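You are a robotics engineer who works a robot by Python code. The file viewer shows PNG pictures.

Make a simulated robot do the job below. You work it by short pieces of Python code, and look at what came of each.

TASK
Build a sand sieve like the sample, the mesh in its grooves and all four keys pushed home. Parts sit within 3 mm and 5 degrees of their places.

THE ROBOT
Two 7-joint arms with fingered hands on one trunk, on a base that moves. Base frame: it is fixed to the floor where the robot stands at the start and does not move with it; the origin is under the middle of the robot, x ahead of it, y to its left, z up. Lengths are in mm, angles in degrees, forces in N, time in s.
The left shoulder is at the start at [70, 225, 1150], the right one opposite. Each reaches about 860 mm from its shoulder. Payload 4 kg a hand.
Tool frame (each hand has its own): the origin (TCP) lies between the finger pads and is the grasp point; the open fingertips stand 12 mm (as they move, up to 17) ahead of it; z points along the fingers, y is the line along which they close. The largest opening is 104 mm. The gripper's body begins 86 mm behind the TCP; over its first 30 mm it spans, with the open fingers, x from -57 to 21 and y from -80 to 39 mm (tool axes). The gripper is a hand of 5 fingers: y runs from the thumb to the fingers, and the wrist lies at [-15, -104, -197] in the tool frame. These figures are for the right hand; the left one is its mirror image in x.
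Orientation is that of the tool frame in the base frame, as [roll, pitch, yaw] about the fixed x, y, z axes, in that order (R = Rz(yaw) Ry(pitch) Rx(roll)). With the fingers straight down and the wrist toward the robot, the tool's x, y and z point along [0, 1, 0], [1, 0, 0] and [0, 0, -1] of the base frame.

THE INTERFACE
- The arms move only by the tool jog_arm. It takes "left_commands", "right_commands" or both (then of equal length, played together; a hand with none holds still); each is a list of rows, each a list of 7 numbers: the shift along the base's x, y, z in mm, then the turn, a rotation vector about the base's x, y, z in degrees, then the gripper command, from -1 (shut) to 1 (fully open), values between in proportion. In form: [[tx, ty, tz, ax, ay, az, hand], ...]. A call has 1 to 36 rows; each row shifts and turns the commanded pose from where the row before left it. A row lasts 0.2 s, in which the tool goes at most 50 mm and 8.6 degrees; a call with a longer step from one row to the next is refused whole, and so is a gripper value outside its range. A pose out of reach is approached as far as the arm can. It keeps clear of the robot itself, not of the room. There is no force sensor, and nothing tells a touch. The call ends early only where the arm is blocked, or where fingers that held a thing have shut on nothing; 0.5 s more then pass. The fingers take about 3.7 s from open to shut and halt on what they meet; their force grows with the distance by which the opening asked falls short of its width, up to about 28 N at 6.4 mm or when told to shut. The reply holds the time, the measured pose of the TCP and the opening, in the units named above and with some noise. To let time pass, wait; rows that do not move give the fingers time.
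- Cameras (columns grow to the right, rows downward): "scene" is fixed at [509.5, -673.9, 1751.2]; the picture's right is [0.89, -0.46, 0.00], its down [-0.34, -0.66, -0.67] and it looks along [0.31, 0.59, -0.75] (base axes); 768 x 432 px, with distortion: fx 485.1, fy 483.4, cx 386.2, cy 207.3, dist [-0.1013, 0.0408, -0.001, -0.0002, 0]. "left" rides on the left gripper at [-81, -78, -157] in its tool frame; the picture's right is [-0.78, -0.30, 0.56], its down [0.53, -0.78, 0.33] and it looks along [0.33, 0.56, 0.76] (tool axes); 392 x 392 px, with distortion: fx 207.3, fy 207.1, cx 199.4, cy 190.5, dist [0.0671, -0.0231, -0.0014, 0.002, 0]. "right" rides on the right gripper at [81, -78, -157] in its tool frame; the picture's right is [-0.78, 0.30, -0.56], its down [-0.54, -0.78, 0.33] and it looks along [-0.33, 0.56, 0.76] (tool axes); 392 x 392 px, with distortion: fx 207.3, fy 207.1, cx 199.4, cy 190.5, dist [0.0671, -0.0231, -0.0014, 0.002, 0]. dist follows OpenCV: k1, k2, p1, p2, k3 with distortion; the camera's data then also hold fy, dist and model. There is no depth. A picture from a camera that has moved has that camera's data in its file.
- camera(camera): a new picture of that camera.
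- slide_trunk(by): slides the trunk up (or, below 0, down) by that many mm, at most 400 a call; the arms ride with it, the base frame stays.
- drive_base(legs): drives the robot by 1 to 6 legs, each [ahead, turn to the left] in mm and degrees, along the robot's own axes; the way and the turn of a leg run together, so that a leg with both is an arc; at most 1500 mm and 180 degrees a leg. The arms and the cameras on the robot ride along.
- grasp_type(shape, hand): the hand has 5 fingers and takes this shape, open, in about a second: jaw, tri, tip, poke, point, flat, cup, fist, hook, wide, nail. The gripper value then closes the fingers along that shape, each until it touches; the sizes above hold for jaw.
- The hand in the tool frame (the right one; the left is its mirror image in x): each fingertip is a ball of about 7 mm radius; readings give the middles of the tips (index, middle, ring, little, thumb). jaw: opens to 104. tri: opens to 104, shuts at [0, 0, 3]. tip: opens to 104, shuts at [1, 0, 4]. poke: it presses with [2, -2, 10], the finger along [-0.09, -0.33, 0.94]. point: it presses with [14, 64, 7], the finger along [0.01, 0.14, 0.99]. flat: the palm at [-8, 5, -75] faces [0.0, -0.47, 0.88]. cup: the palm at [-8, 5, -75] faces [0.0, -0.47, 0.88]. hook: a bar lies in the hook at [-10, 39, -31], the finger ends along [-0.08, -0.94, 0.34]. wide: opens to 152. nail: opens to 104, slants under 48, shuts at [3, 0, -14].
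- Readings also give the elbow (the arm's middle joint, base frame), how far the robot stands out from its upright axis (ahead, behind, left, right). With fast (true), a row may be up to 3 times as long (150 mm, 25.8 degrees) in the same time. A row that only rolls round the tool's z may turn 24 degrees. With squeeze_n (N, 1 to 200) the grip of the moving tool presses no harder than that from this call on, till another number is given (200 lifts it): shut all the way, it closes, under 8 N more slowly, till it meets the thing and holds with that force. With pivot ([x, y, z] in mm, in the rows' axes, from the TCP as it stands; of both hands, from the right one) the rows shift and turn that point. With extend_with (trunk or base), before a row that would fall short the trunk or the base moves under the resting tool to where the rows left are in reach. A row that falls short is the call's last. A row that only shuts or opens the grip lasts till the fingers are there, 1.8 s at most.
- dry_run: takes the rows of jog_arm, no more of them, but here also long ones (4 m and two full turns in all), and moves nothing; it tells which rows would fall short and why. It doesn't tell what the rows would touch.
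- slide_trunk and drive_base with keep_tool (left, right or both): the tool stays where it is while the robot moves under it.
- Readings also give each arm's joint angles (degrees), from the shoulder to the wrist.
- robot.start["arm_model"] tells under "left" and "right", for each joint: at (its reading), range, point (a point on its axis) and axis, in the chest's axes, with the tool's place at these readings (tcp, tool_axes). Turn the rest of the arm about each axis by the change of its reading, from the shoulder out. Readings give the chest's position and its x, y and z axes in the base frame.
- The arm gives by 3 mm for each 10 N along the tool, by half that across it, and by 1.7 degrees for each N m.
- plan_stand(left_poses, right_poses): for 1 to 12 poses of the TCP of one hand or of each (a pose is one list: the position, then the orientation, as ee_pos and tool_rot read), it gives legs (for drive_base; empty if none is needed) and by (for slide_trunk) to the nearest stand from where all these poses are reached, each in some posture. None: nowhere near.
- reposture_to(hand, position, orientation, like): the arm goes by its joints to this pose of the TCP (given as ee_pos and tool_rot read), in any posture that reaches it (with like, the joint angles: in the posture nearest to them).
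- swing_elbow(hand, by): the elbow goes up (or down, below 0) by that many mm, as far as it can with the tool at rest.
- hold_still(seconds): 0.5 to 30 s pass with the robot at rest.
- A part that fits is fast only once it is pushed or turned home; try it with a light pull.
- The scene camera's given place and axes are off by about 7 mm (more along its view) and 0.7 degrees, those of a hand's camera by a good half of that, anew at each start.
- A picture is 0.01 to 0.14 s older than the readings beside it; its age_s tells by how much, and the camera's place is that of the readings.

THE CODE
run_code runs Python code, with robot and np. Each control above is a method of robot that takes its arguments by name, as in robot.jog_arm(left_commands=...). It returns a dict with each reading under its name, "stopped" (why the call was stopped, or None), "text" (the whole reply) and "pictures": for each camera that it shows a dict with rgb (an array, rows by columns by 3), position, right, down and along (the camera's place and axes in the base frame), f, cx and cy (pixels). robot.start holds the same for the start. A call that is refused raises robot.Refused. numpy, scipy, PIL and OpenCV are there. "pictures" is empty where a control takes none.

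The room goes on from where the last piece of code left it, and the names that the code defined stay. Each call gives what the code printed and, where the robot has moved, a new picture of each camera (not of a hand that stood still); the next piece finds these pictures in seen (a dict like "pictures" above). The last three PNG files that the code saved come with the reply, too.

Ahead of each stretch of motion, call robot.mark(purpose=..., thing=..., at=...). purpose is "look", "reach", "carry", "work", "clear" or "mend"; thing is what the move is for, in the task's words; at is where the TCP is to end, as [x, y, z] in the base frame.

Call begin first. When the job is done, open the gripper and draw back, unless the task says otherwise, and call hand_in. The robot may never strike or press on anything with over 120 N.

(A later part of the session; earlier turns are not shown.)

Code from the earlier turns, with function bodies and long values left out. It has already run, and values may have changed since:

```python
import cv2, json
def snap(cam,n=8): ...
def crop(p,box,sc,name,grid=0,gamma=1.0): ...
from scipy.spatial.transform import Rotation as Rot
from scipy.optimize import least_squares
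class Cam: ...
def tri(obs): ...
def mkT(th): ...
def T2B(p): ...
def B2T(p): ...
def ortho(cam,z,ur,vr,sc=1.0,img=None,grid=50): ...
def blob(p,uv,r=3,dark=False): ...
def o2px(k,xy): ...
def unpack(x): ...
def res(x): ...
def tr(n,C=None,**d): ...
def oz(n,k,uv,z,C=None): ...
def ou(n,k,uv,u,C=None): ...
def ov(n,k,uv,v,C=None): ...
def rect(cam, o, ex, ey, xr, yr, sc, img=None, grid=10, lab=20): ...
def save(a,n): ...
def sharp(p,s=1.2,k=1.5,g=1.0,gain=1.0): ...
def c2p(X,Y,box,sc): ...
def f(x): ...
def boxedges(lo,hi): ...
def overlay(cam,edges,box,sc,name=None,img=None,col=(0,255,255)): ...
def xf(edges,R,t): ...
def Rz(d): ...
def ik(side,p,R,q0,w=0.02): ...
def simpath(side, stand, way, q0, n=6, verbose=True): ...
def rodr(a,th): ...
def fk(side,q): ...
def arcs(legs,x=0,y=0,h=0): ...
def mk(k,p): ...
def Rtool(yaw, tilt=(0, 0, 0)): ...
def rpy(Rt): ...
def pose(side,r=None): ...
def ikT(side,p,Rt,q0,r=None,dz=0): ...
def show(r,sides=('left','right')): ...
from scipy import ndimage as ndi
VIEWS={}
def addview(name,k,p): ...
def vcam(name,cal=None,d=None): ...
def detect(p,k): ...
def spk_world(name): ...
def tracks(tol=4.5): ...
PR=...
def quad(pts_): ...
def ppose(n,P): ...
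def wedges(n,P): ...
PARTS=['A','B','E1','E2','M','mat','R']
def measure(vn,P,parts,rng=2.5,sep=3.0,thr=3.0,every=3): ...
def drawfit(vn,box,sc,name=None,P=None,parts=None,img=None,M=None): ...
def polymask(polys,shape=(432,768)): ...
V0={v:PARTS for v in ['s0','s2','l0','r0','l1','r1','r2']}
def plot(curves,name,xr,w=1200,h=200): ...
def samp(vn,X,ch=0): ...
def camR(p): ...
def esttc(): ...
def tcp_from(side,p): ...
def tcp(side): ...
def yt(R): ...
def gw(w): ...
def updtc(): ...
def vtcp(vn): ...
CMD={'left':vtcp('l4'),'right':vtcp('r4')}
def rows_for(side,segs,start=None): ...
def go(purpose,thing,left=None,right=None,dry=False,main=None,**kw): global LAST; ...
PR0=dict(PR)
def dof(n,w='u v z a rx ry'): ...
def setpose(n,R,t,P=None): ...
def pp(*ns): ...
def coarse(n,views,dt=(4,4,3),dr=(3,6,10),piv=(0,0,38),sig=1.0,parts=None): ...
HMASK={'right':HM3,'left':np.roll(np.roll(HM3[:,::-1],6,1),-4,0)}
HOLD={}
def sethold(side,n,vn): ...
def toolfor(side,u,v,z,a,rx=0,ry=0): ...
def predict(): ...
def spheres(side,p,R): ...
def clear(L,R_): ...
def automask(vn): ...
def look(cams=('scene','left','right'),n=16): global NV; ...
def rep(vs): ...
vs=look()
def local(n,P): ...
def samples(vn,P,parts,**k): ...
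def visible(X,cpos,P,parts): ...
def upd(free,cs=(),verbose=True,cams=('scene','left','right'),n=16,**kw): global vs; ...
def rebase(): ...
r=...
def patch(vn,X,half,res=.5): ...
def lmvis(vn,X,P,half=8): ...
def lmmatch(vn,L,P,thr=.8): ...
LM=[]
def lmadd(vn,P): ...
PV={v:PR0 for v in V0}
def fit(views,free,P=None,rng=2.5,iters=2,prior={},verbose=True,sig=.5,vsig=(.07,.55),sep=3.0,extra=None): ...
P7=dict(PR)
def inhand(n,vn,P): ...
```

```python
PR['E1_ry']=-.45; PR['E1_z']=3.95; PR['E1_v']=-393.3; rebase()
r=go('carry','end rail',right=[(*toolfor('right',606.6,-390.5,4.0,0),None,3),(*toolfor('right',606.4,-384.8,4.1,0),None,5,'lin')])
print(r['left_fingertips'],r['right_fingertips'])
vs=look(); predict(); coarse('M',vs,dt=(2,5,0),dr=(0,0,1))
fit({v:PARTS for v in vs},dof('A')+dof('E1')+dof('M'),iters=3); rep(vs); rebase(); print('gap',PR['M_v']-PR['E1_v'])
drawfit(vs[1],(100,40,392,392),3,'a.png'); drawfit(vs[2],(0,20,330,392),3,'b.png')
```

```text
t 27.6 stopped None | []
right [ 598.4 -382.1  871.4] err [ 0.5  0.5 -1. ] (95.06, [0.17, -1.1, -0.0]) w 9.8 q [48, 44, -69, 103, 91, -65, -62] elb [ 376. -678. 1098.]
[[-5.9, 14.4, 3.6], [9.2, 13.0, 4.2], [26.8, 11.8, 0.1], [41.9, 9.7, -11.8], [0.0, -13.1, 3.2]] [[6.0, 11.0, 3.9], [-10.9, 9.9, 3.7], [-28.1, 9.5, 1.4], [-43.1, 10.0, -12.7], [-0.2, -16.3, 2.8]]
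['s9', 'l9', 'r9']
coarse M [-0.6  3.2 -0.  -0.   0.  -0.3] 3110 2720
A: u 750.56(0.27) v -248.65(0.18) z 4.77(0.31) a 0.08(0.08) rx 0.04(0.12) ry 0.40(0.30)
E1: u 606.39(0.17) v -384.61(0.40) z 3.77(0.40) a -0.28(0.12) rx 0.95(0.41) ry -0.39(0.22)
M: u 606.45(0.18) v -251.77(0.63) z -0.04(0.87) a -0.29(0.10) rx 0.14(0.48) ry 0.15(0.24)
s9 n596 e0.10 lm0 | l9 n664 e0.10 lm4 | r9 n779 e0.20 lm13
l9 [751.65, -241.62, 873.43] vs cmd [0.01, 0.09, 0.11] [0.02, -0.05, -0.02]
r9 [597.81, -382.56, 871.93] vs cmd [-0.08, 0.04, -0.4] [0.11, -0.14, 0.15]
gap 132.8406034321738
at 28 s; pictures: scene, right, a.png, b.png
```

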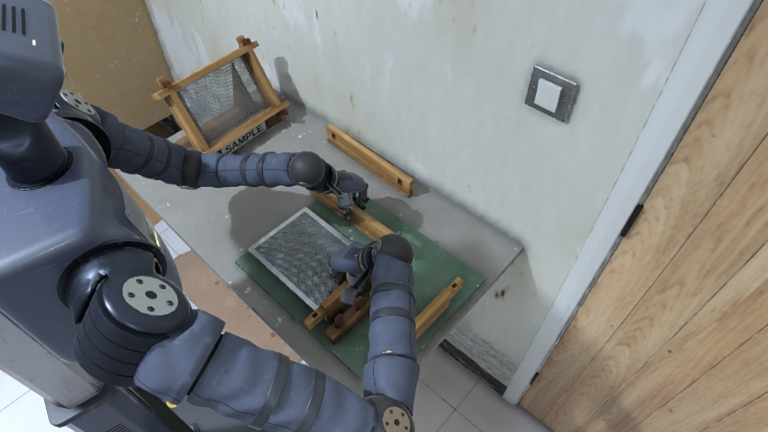

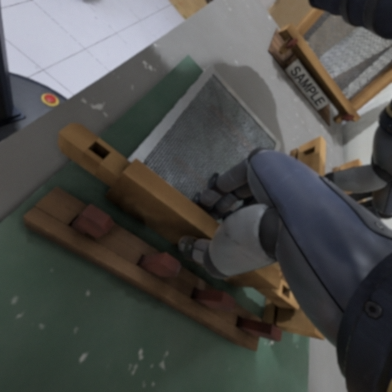

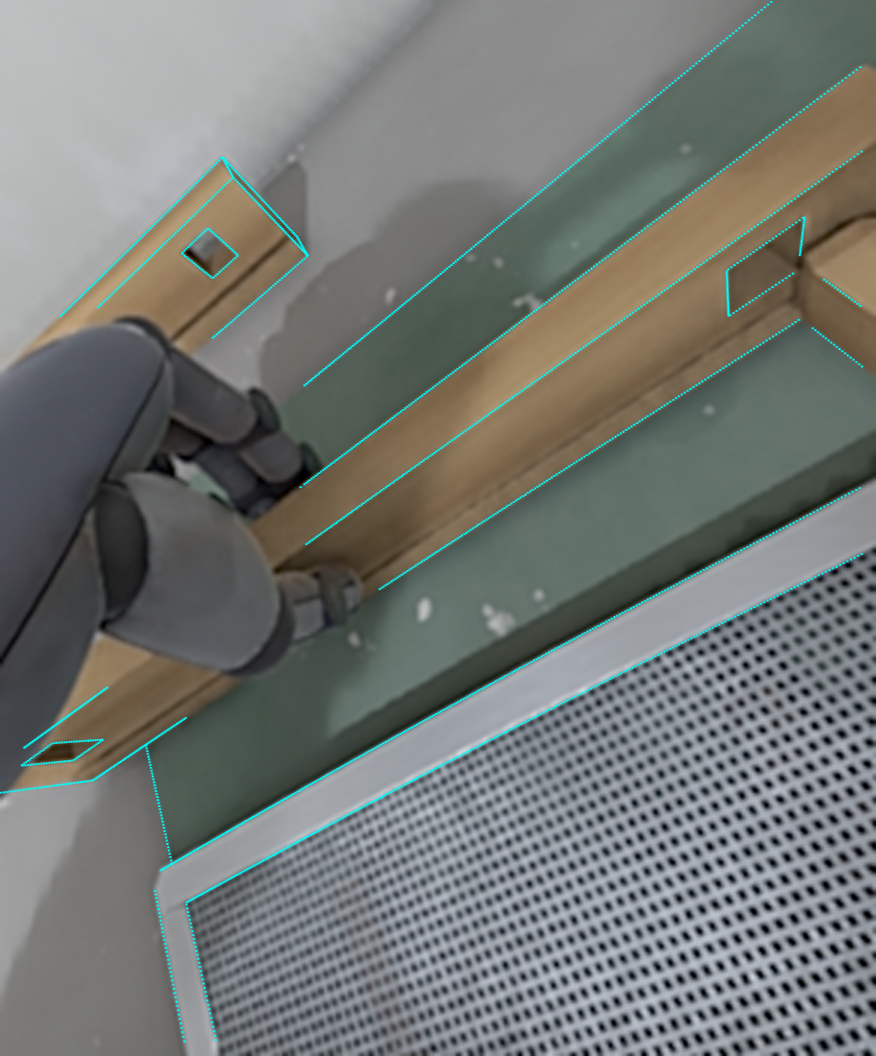

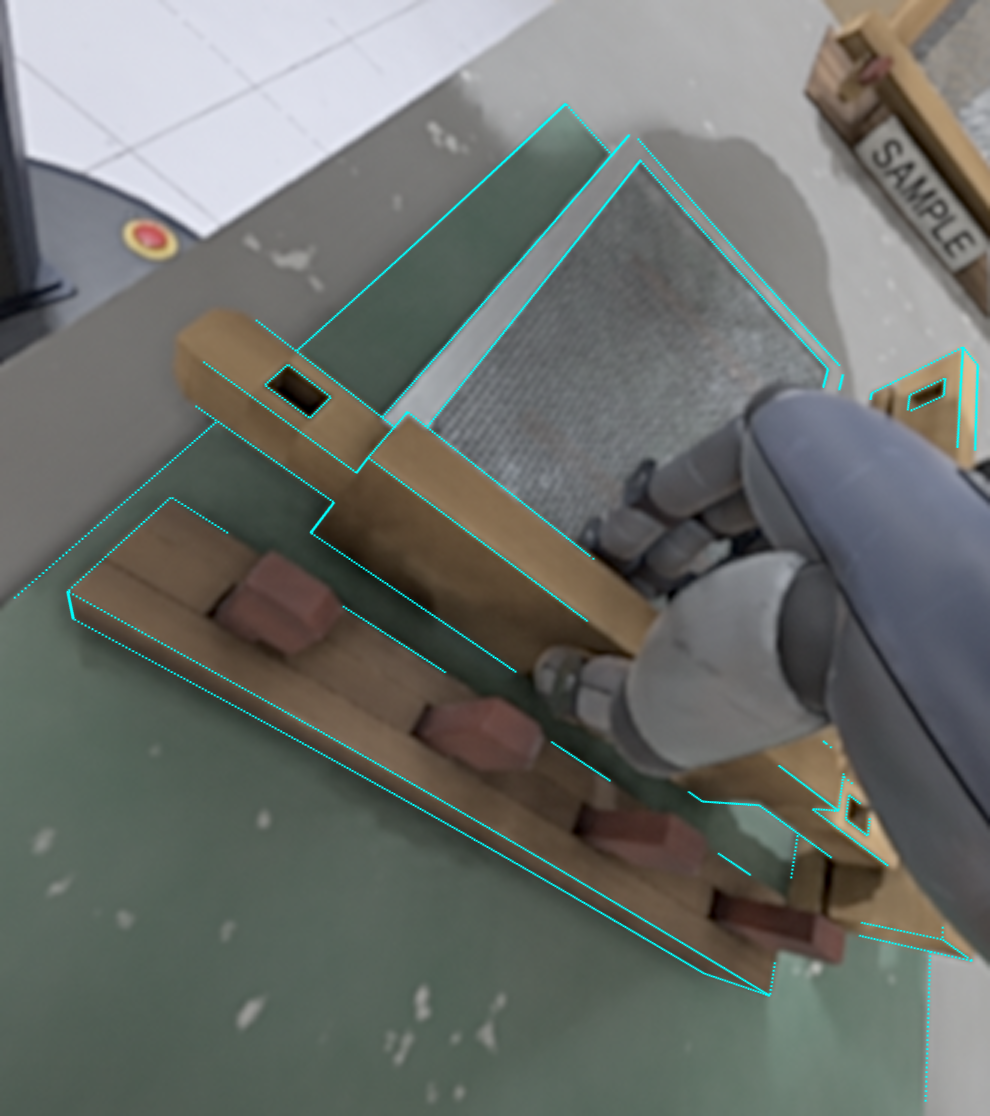

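```python
r=go('carry','end rail',right=[(*toolfor('right',606.4,-385.3,4.6,-.25),None,2),(*toolfor('right',606.4,-381.8,4.85,-.25),None,4,'lin')])
vs=look(); predict(); 
for k in dof('M','z rx ry'): PR[k]=0
coarse('M',vs,dt=(2,5,0),dr=(0,0,1))
fit({v:PARTS for v in vs},dof('A')+dof('E1')+dof('M'),iters=3); rep(vs); rebase(); print('gap',PR['M_v']-PR['E1_v'])
drawfit(vs[1],(100,40,392,392),3,'a.png')
```

```text
t 28.9 stopped None | []
right [ 599.8 -378.8  873.9] err [1.7 0.3 0.9] (94.98, [-0.69, -0.84, 0.01]) w 9.7 q [49, 43, -69, 103, 90, -66, -60] elb [ 381. -673. 1100.]
['s10', 'l10', 'r10']
coarse M [-0.4  2.5  0.  -0.   0.  -0.2] 3034 2782
A: u 750.32(0.28) v -248.52(0.19) z 4.91(0.35) a -0.24(0.08) rx 0.17(0.14) ry 0.54(0.31)
E1: u 607.41(0.17) v -381.81(0.36) z 6.37(0.40) a -0.36(0.11) rx 0.32(0.38) ry -0.10(0.22)
M: u 606.61(0.17) v -248.92(0.63) z 0.02(0.83) a -0.39(0.10) rx 0.20(0.47) ry 0.13(0.24)
s10 n585 e0.10 lm0 | l10 n664 e0.10 lm5 | r10 n821 e0.20 lm11
l10 [751.72, -241.71, 873.46] vs cmd [0.07, -0.09, 0.03] [-0.01, 0.02, 0.02]
r10 [599.03, -379.34, 874.54] vs cmd [0.94, -0.25, 1.51] [0.07, -0.11, -0.04]
gap 132.89038684319863
at 29 s; pictures: scene, right, a.png
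```

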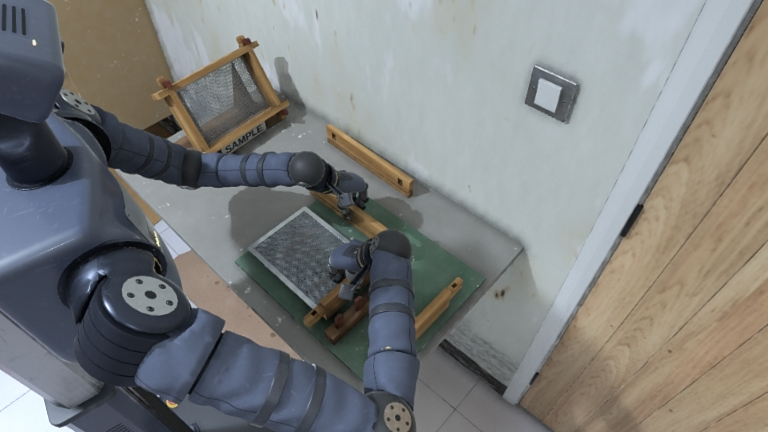

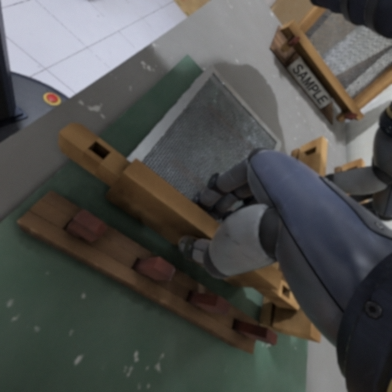

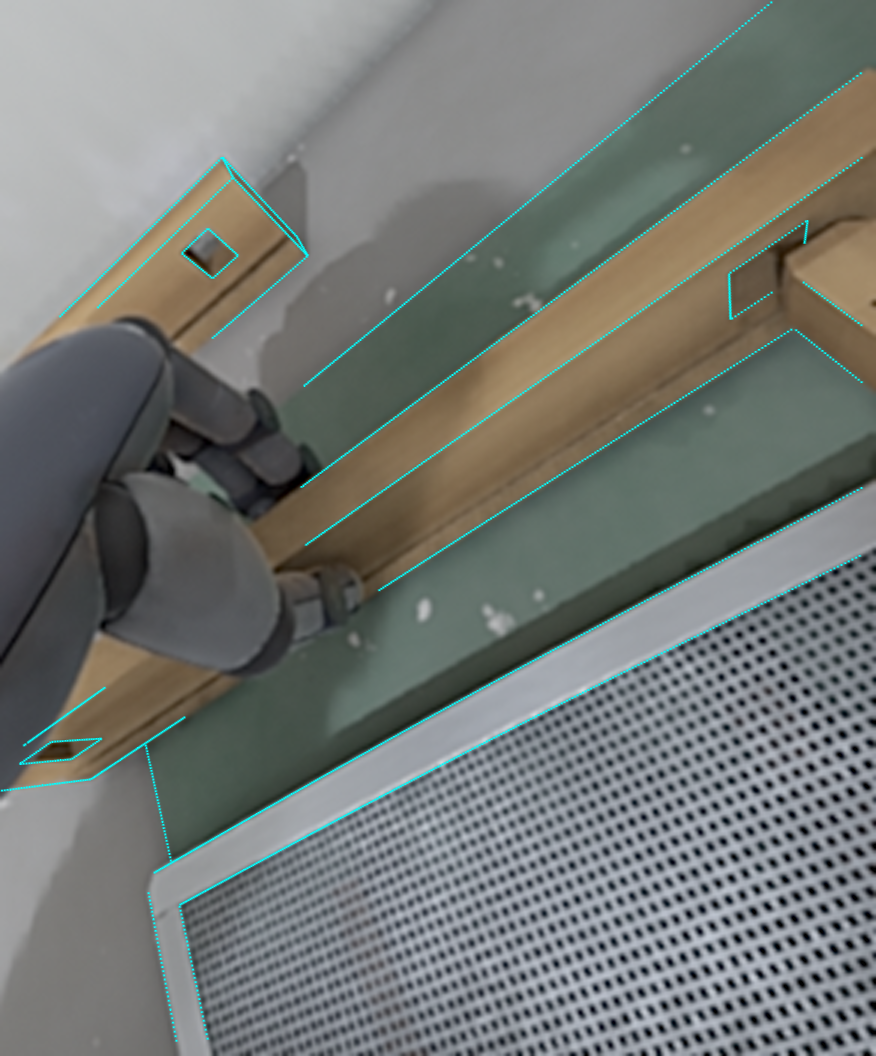

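```python
def e1(vf,z,a,u=606.6): return toolfor('right',u,vf-85*np.sin(np.radians(a)),z,a)
r=go('work','end rail onto the mesh',right=[(*e1(-382.3,6.2,1.0),None,3),(*e1(-376.3,2.4,3.0),None,16,'lin')])
def track(parts_free,cs={},cams=('scene','left','right'),n=16,**kw):
    global vs
    vs=look(cams,n); predict()
    for n_,(dt,dr) in cs.items(): coarse(n_,vs,dt=dt,dr=dr)
    Ms=fit({v:PARTS for v in vs},parts_free,iters=3,**kw); rep(vs); rebase(); return Ms
track(dof('A')+dof('E1')+dof('M'),{'M':((3,4,3),(3,1,3))}); print('gap',PR['M_v']-PR['E1_v'],'far',PR['M_v']-PR['E1_v']+85*np.radians(PR['M_a']-PR['E1_a']))
drawfit(vs[1],(100,40,392,392),3,'a.png'); drawfit(vs[2],(0,20,330,392),3,'b.png')
```

```text
t 32.9 stopped None | []
right [ 598.4 -377.1  869.4] err [ 0.3  1.4 -1.2] (98.43, [-1.38, -0.5, 0.0]) w 9.5 q [49, 42, -70, 101, 91, -68, -63] elb [ 387. -669. 1095.]
['s11', 'l11', 'r11']
coarse M [-0.8  2.9 -1.9  0.2  0.4  1.1] 3241 2605
A: u 750.59(0.27) v -248.19(0.15) z 4.60(0.27) a 0.86(0.07) rx 0.56(0.10) ry 0.09(0.30)
E1: u 606.34(0.15) v -380.96(0.38) z 2.05(0.35) a 2.73(0.10) rx -0.79(0.40) ry -0.93(0.20)
M: u 606.18(0.17) v -246.38(0.61) z 0.03(0.80) a 0.69(0.10) rx -0.04(0.44) ry 0.06(0.24)
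s11 n582 e0.10 lm0 | l11 n701 e0.10 lm5 | r11 n807 e0.19 lm12
l11 [751.66, -241.64, 873.39] vs cmd [-0.06, 0.06, -0.06] [0.0, -0.01, -0.01]
r11 [597.57, -378.35, 870.31] vs cmd [-0.58, 0.19, -0.25] [-0.33, 0.25, -0.05]
gap 134.58063322025913 far 131.56124325193215
at 33 s; pictures: scene, right, a.png, b.png
```

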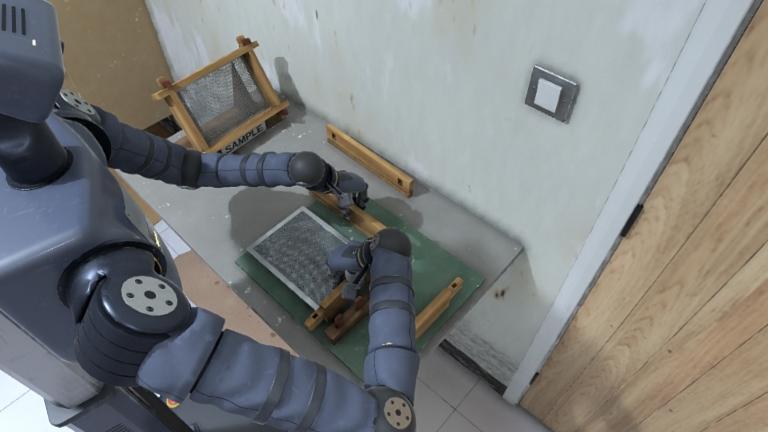

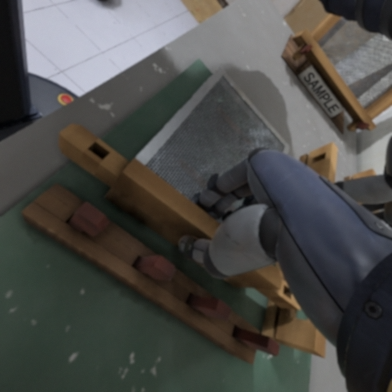

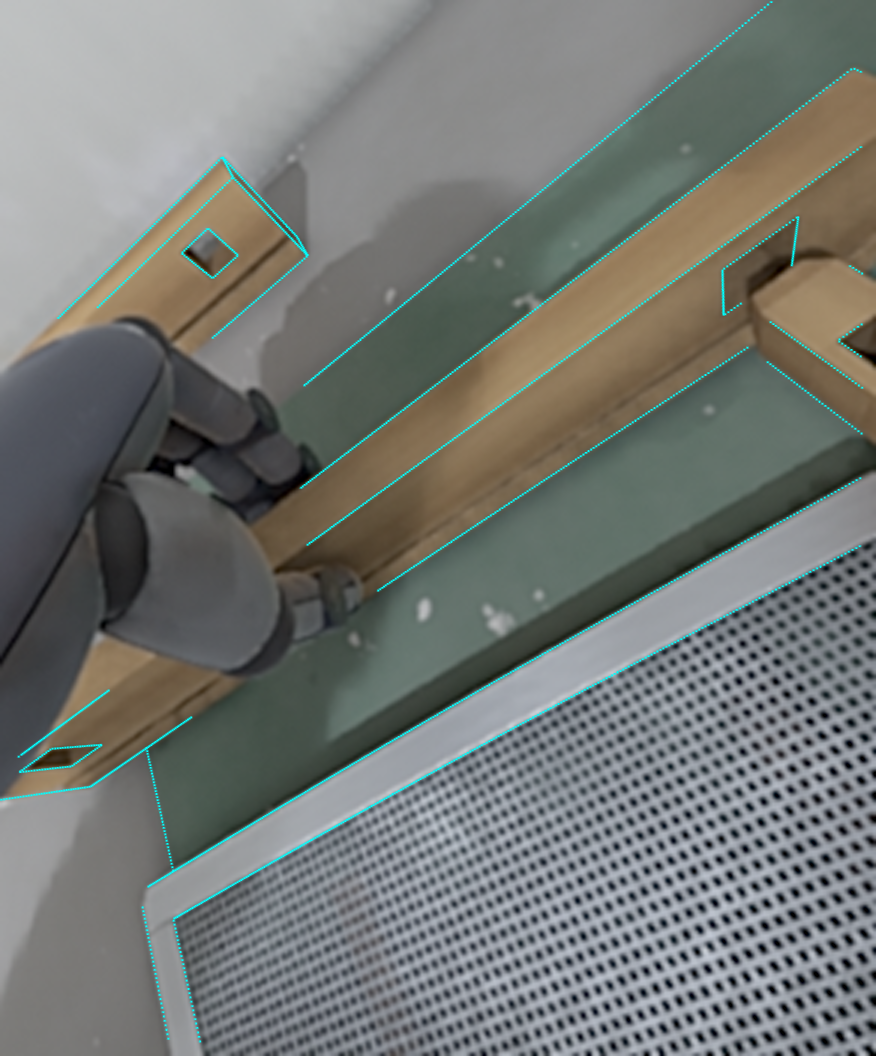

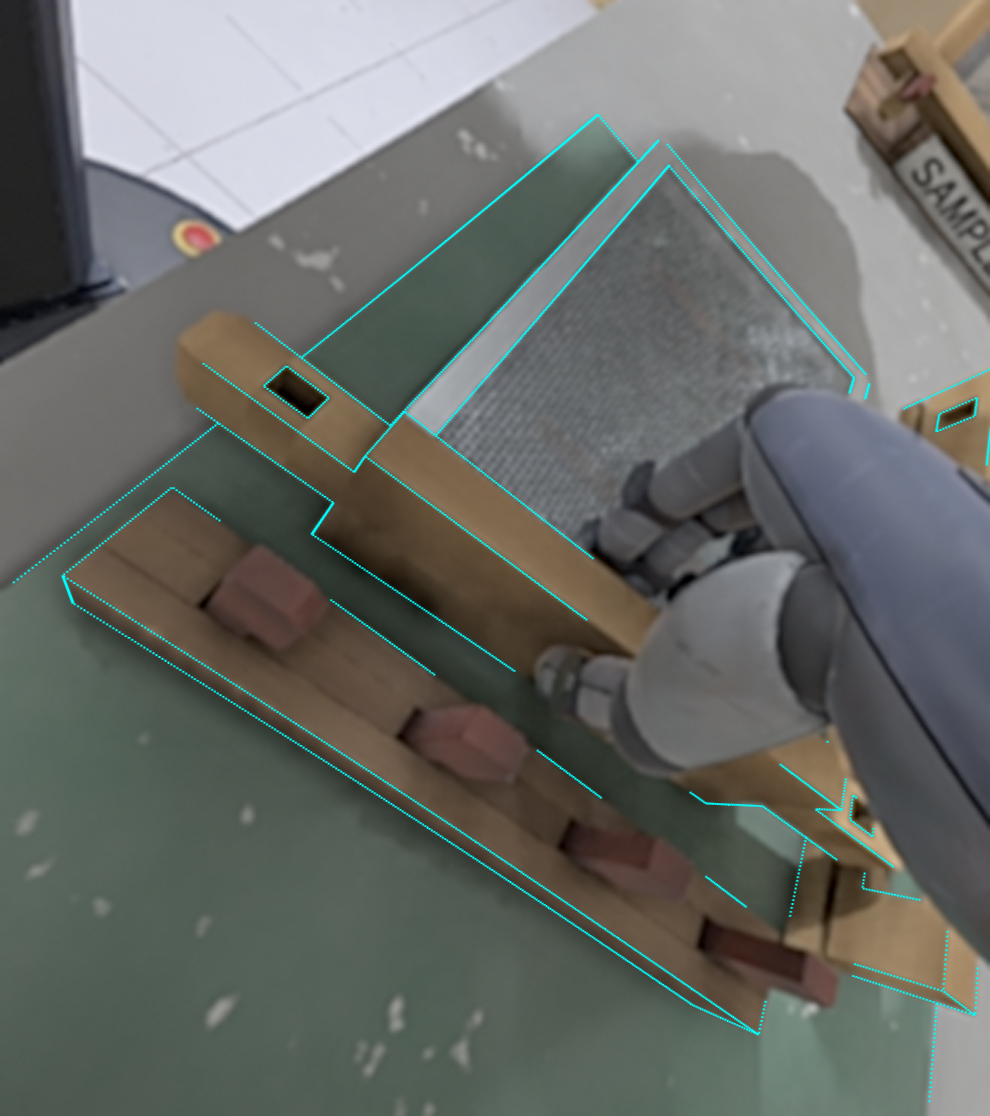

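```python
r=go('work','end rail onto the mesh',right=[(*toolfor('right',606.2,-377.6,2.7,2.4,-.5,-.6),None,4,'lin'),(*toolfor('right',607.4,-373.0,3.3,0.6,-.2,-.3),None,6,'lin')])
track(dof('A')+dof('E1')+dof('M'),{'M':((3,7,3),(3,1,3))}); print('gap',PR['M_v']-PR['E1_v'],'far',PR['M_v']-PR['E1_v']+85*np.radians(PR['M_a']-PR['E1_a']))
drawfit(vs[1],(100,40,392,392),3,'a.png'); drawfit(vs[2],(0,20,330,392),3,'b.png')
```

```text
t 35.4 stopped None | []
right [ 599.1 -369.1  872.8] err [-0.1  1.4  1.1] (96.12, [-0.59, 0.03, -0.0]) w 9.4 q [49, 42, -70, 102, 90, -67, -60] elb [ 390. -668. 1094.]
['s12', 'l12', 'r12']
coarse M [ 0.4  1.  -1.6  0.7  0.7  0.3] 3136 3067
A: u 750.69(0.27) v -248.47(0.15) z 4.66(0.27) a 0.46(0.07) rx 0.23(0.11) ry 0.23(0.30)
E1: u 607.16(0.16) v -372.04(0.35) z 4.78(0.37) a 0.88(0.11) rx -0.27(0.37) ry 0.04(0.21)
M: u 606.65(0.17) v -244.79(0.62) z 0.17(0.84) a 0.97(0.10) rx -0.17(0.48) ry 0.00(0.24)
s12 n578 e0.10 lm0 | l12 n704 e0.10 lm5 | r12 n731 e0.20 lm8
l12 [751.75, -241.69, 873.43] vs cmd [0.1, -0.05, 0.04] [-0.01, 0.02, 0.01]
r12 [599.05, -369.4, 873.12] vs cmd [-0.11, 1.11, 1.44] [0.18, -0.1, -0.06]
gap 127.25505024790431 far 127.39345831232073
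at 35 s; pictures: scene, right, a.png, b.png
```

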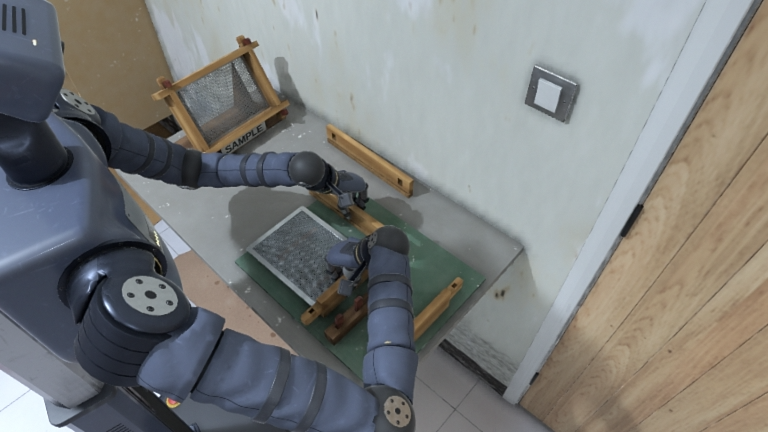

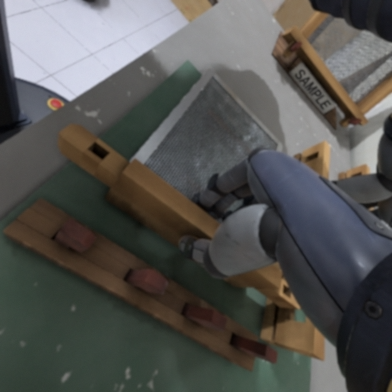

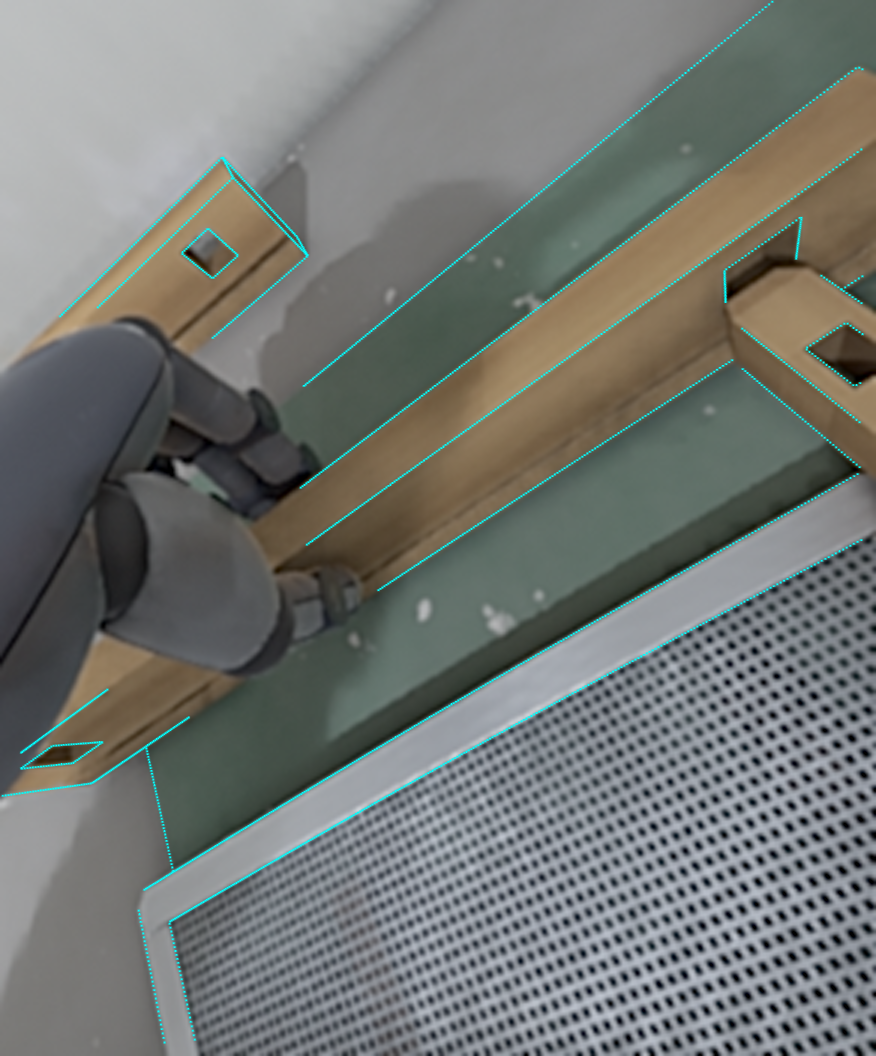

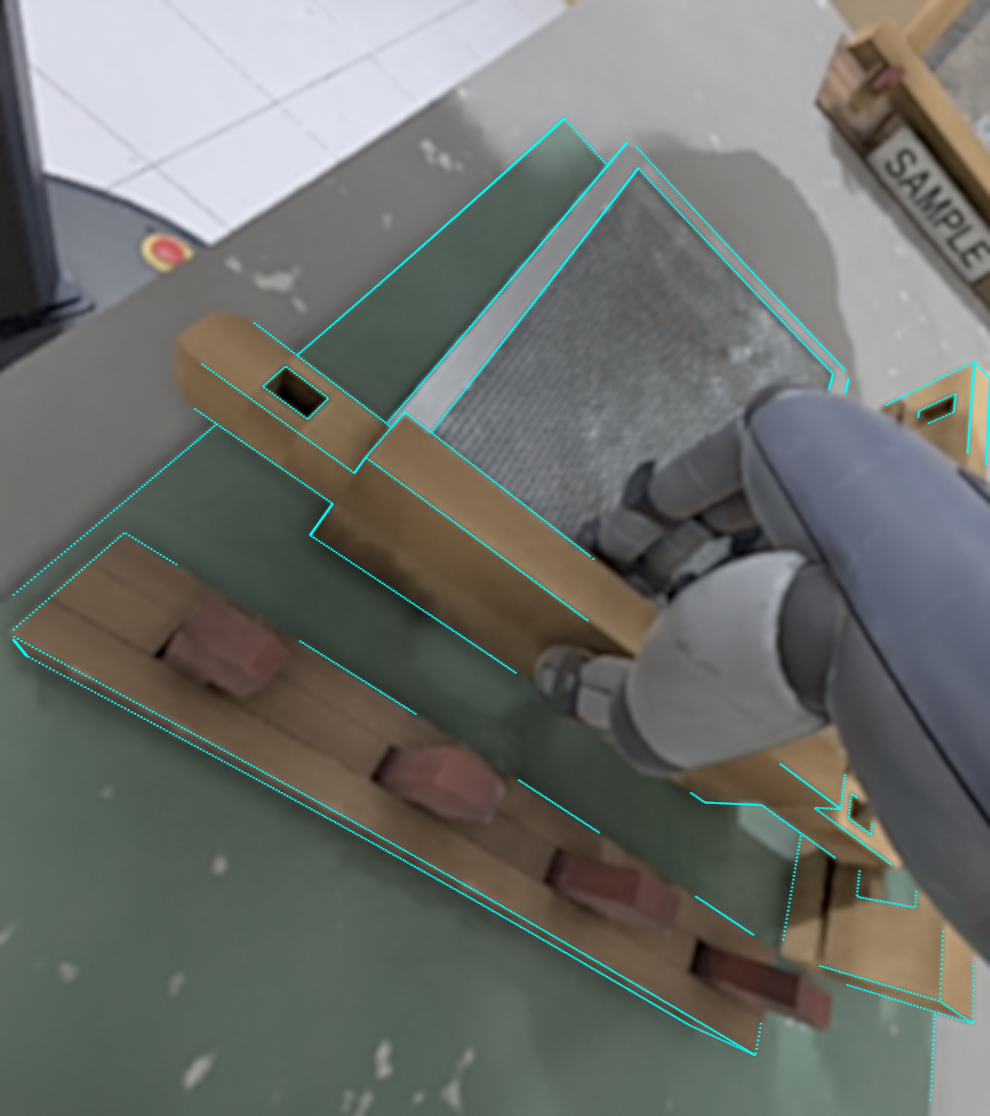

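```python
R,t=ppose('E1',PR)
def tipedges(sx,cz=3):
    a=[(sx*125,y,z) for y,z in((-8.1,28.2),(8.1,28.2),(8.1,49.85),(-8.1,49.85))]; b=[(sx*130,y,z) for y,z in((-5,28.2+cz),(5,28.2+cz),(5,49.85-cz),(-5,49.85-cz))]
    return quad(a)+quad(b)+[(np.array(p),np.array(q)) for p,q in zip(a,b)]
iml=sharp(VIEWS['l12']['p'],1.2,1.5,.8,1.3); imr=sharp(VIEWS['r4']['p'],1.2,1.5,.8,1.3)
R0_,t0_=ppose('E1',PR0)
save(np.vstack([np.hstack([overlay(vcam('l12'),xf(tipedges(1),R,t) if e else [],(330,105,390,165),10,img=iml),overlay(vcam('r4'),xf(tipedges(-1),R0_,t0_) if e else [],(35,120,95,180),10,img=imr)]) for e in(1,0)]),'a.png')
```

```text
at 35 s; pictures: a.png
```

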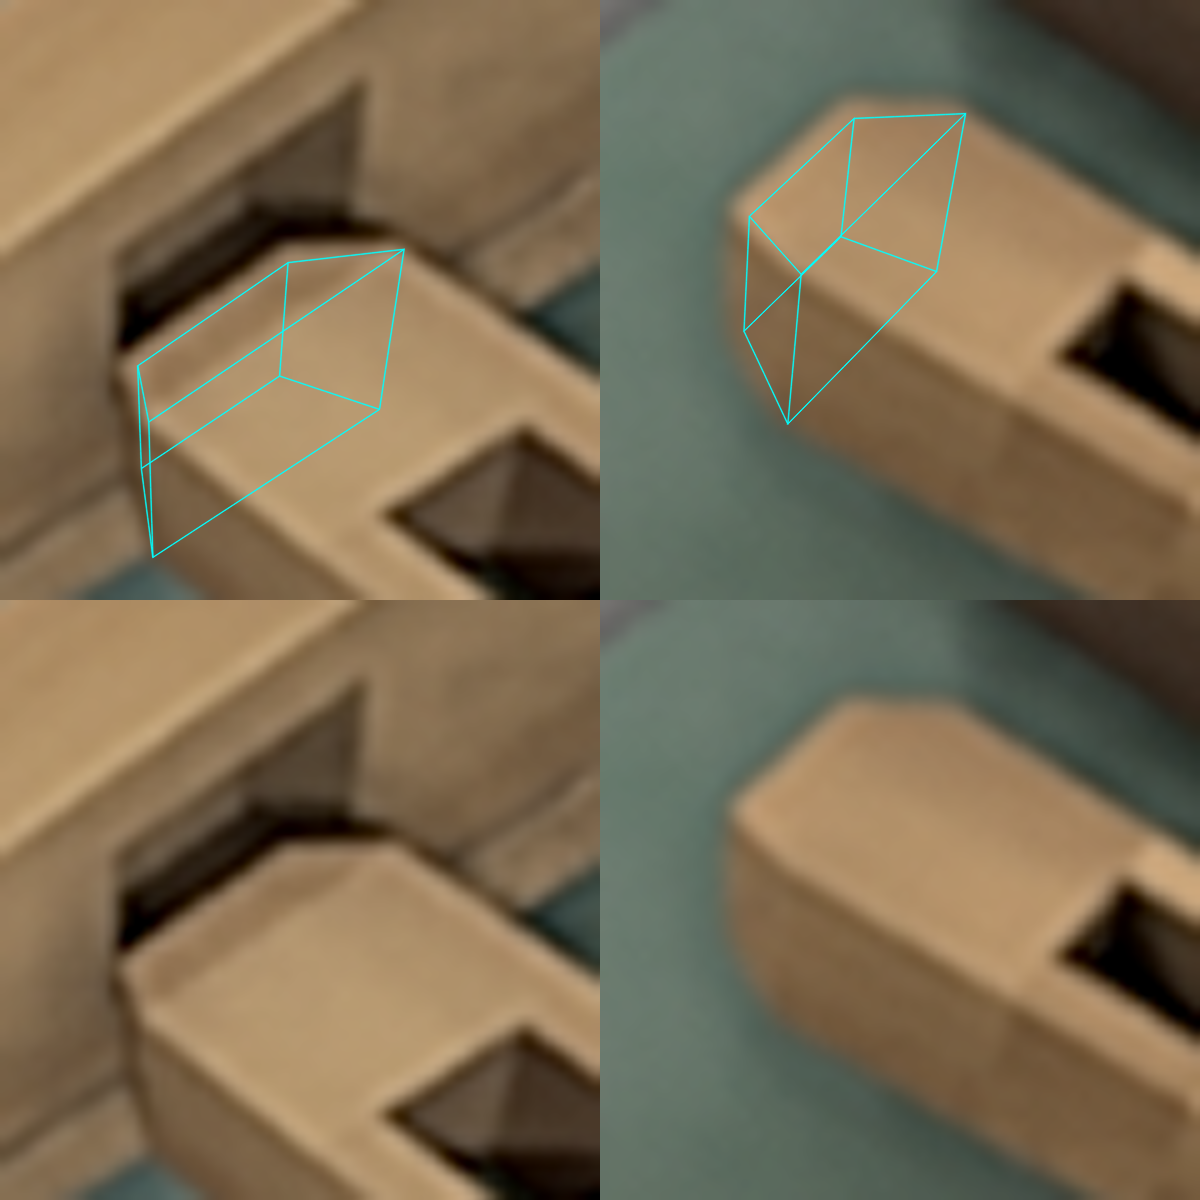

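```python
PR['tL']=131
def rel(n,off,**ov):
    R,t=ppose(n,PR); q=t+R@np.array(off,float); d=dict(u=q[0],v=q[1],z=q[2]-PR['ZM'],a=PR[n+'_a'],rx=PR[n+'_rx'],ry=PR[n+'_ry']); d.update(ov); return d
def aT(d,**ov): return toolfor('left',**rel('E1',[92.9+d,128,0],**ov))
r=go('carry','long side onto the tenon',left=[(*aT(49,rx=-.17,ry=0,z=4.3),None,3),(*aT(38,rx=-.17,ry=0,z=4.3),None,4,'lin'),(*aT(11,rx=-.17,ry=0,z=4.3),None,6)])
track(dof('A')+dof('E1')+dof('M'),{'M':((3,3,2),(1,1,2)),'A':((3,3,3),(2,2,3)),'E1':((3,3,3),(2,2,3))}); print('gap',PR['M_v']-PR['E1_v'])
drawfit(vs[1],(100,40,392,392),3,'a.png'); drawfit(vs[2],(0,20,350,392),3,'b.png')
```

```text
t 38.4 stopped None | []
left [ 709.  -236.   873.2] err [-0.9 -0.6  0.2] (-3.83, [-0.13, 1.68, 0.0]) w 9.4 q [27, 18, -51, 109, 2, -94, 60] elb [502.  63. 980.]
['s13', 'l13', 'r13']
coarse M [ 0.5  0.6 -1.9  0.4  0.1 -0.1] 2563 2495
coarse A [-0.4 -1.4  0.6  0.6 -0.7  0.6] 1474 1403
coarse E1 [ 0.3 -0.4 -1.7  0.4 -0.1 -0.7] 1264 1157
A: u 708.71(0.43) v -242.98(0.16) z 4.94(0.28) a 1.53(0.08) rx 0.38(0.11) ry -0.18(0.48)
E1: u 607.10(0.18) v -372.15(0.35) z 4.11(0.36) a 0.41(0.12) rx -0.18(0.37) ry 0.07(0.25)
M: u 606.56(0.21) v -244.09(0.67) z -0.24(0.61) a 0.81(0.14) rx -0.22(0.34) ry 0.09(0.24)
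s13 n536 e0.10 lm0 | l13 n606 e0.11 lm4 | r13 n716 e0.20 lm7
l13 [709.24, -236.09, 873.73] vs cmd [-0.69, -0.7, 0.7] [0.05, -0.13, 0.05]
r13 [599.13, -369.67, 872.95] vs cmd [0.07, -0.27, -0.17] [-0.03, -0.01, -0.01]
gap 128.05648604637744
at 38 s; pictures: scene, left, a.png, b.png
```

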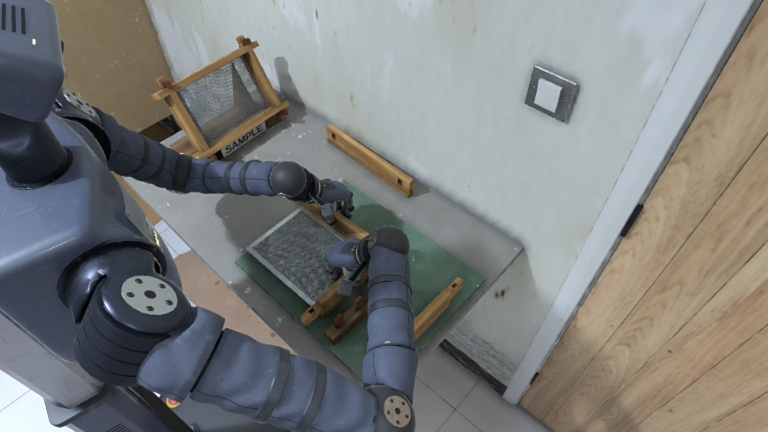

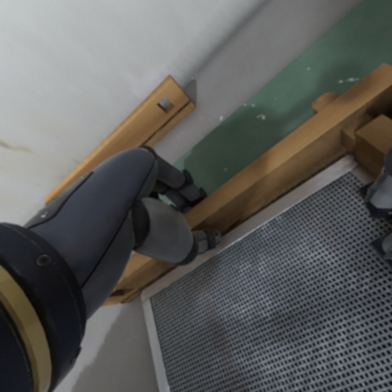

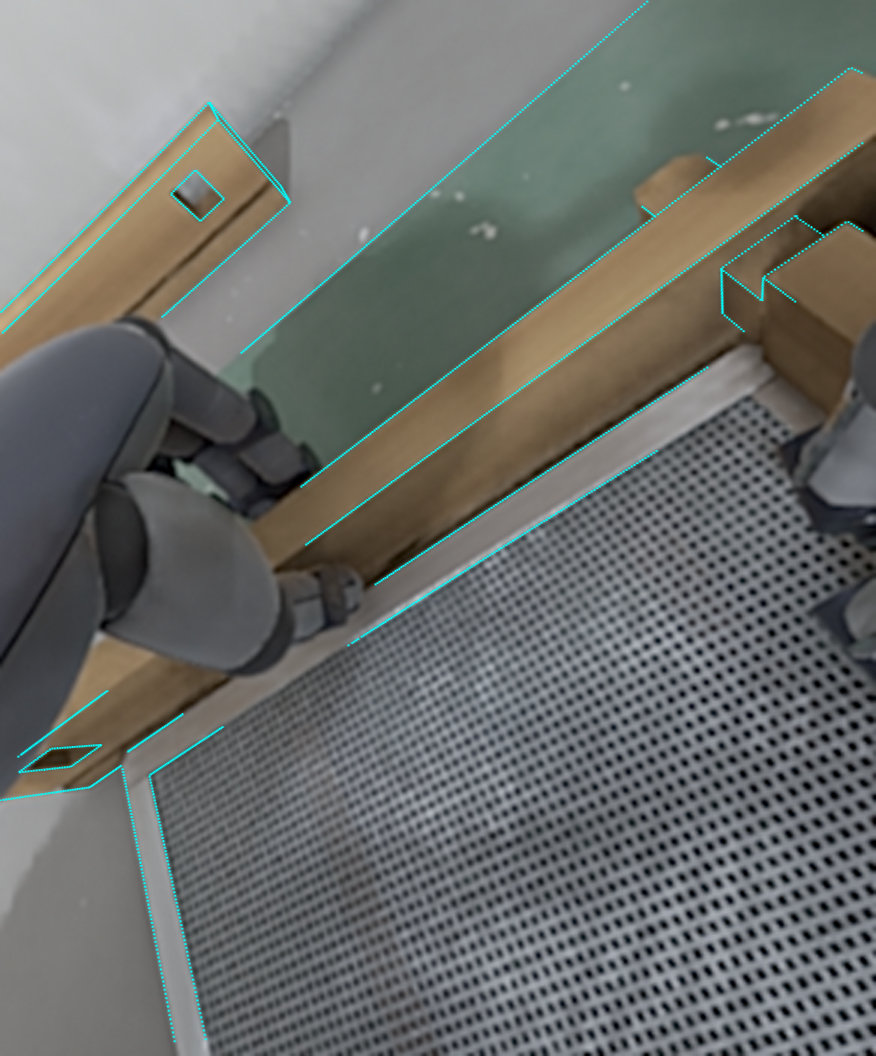

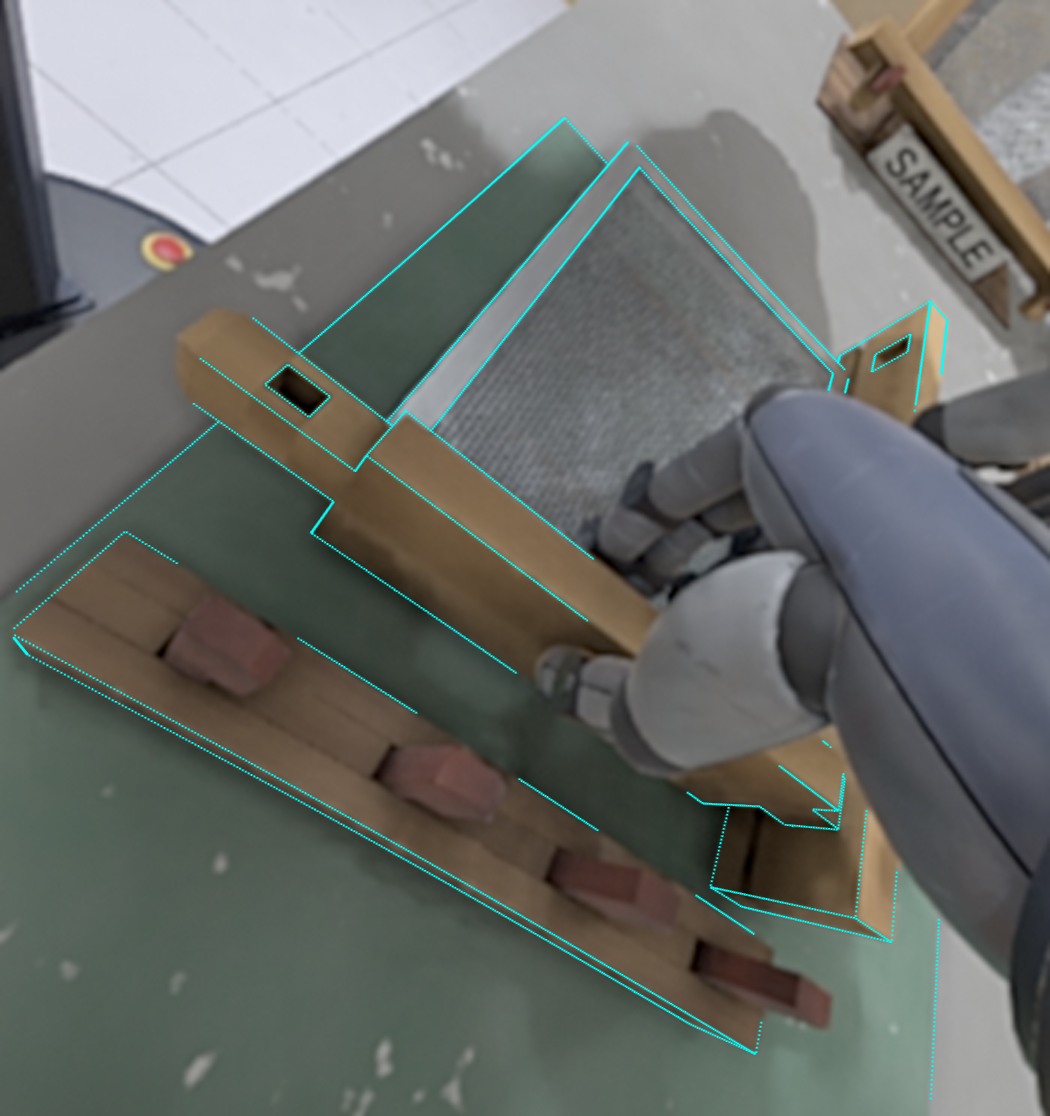

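```python
def aT(d,a,z,rx):
    m=rel('E1',[92.85+d,0,0]); c=np.array([m['u'],m['v'],0])+Rz(a)@[0,128.2,0]
    return toolfor('left',c[0],c[1],z,a,rx,0)
r=go('work','long side onto the mesh',left=[(*aT(7.5,-.4,3.8,-.1),None,4,'lin'),(*aT(2.0,-.4,3.7,-.1),None,5,'lin')])
track(dof('A')+dof('E1')+dof('M'),{'M':((5,3,2),(1,1,2)),'A':((3,3,3),(2,2,3)),'E1':((3,3,3),(2,2,3))})
def engage():
    R,t=ppose('M',PR); out={}
    for n,ax,sg,cs in(('A',0,1,[(90,-120),(90,120)]),('B',0,1,[(-90,-120),(-90,120)]),('E1',1,-1,[(-85,-125.1),(85,-125.1)]),('E2',1,-1,[(-85,125.1),(85,125.1)])):
        Rn,tn=ppose(n,PR); l=(np.array([(a,b,20.5) for a,b in cs])@R.T+t-tn)@Rn
        if np.abs(l[:,ax]).max()<70: print(n,'depth',(sg*l[:,ax]+8.05).round(1),'z',l[:,2].round(1),'along',l[:,1-ax].mean().round(1))
    for s_ in 'AB':
        Rn,tn=ppose(s_,PR)
        for e in('E1','E2'):
            Re,te=ppose(e,PR); l=(np.array([[84.8,0,39.1],[-84.8,0,39.1]])@Re.T+te-tn)@Rn; l=l[np.argmin(np.abs(l[:,0]))]
            if abs(l[0])<80 and abs(abs(l[1])-128)<20: print(s_,e,'shoulder gap %.1f lat %.1f z %.1f'%(-l[0]-8.05,abs(l[1])-128,l[2]-39.2))
engage()
drawfit(vs[1],(100,40,392,392),3,'a.png'); drawfit(vs[2],(0,20,350,392),3,'b.png')
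```

```text
t 40.5 stopped None | []
left [ 703.5 -235.5  871.3] err [-0.2  0.6 -1.1] (-5.53, [-0.57, 2.0, 0.01]) w 9.3 q [26, 18, -51, 110, 2, -93, 59] elb [501.  69. 981.]
['s14', 'l14', 'r14']
coarse M [ 0.6  0.1 -1.7  0.5  0.2 -0. ] 2170 2130
coarse A [-0.1 -0.5  0.1 -0.5  0.4  0.2] 1436 1306
coarse E1 [ 0.4 -0.2 -0.2  1.7  0.1  0.1] 1252 1192
A: u 702.60(0.54) v -243.15(0.18) z 3.18(0.28) a -0.08(0.09) rx -0.53(0.11) ry 0.90(0.58)
E1: u 606.87(0.18) v -371.15(0.40) z 4.88(0.34) a 0.73(0.11) rx 1.27(0.39) ry 0.38(0.23)
M: u 606.66(0.22) v -243.94(0.70) z 0.12(0.67) a 0.72(0.15) rx -0.43(0.38) ry 0.05(0.26)
s14 n531 e0.10 lm0 | l14 n517 e0.10 lm4 | r14 n694 e0.20 lm8
l14 [703.99, -235.61, 871.81] vs cmd [0.26, 0.46, -0.62] [-0.01, 0.06, 0.24]
r14 [599.01, -369.67, 873.04] vs cmd [-0.12, -0.01, 0.09] [0.0, -0.06, -0.02]
A depth [3.5 0.2] z [17.1 17.4] along 0.3
E1 depth [5.4 5.4] z [16.2 17.1] along 1.3
A E1 shoulder gap 3.1 lat 0.2 z -0.3
at 41 s; pictures: scene, left, a.png, b.png
```

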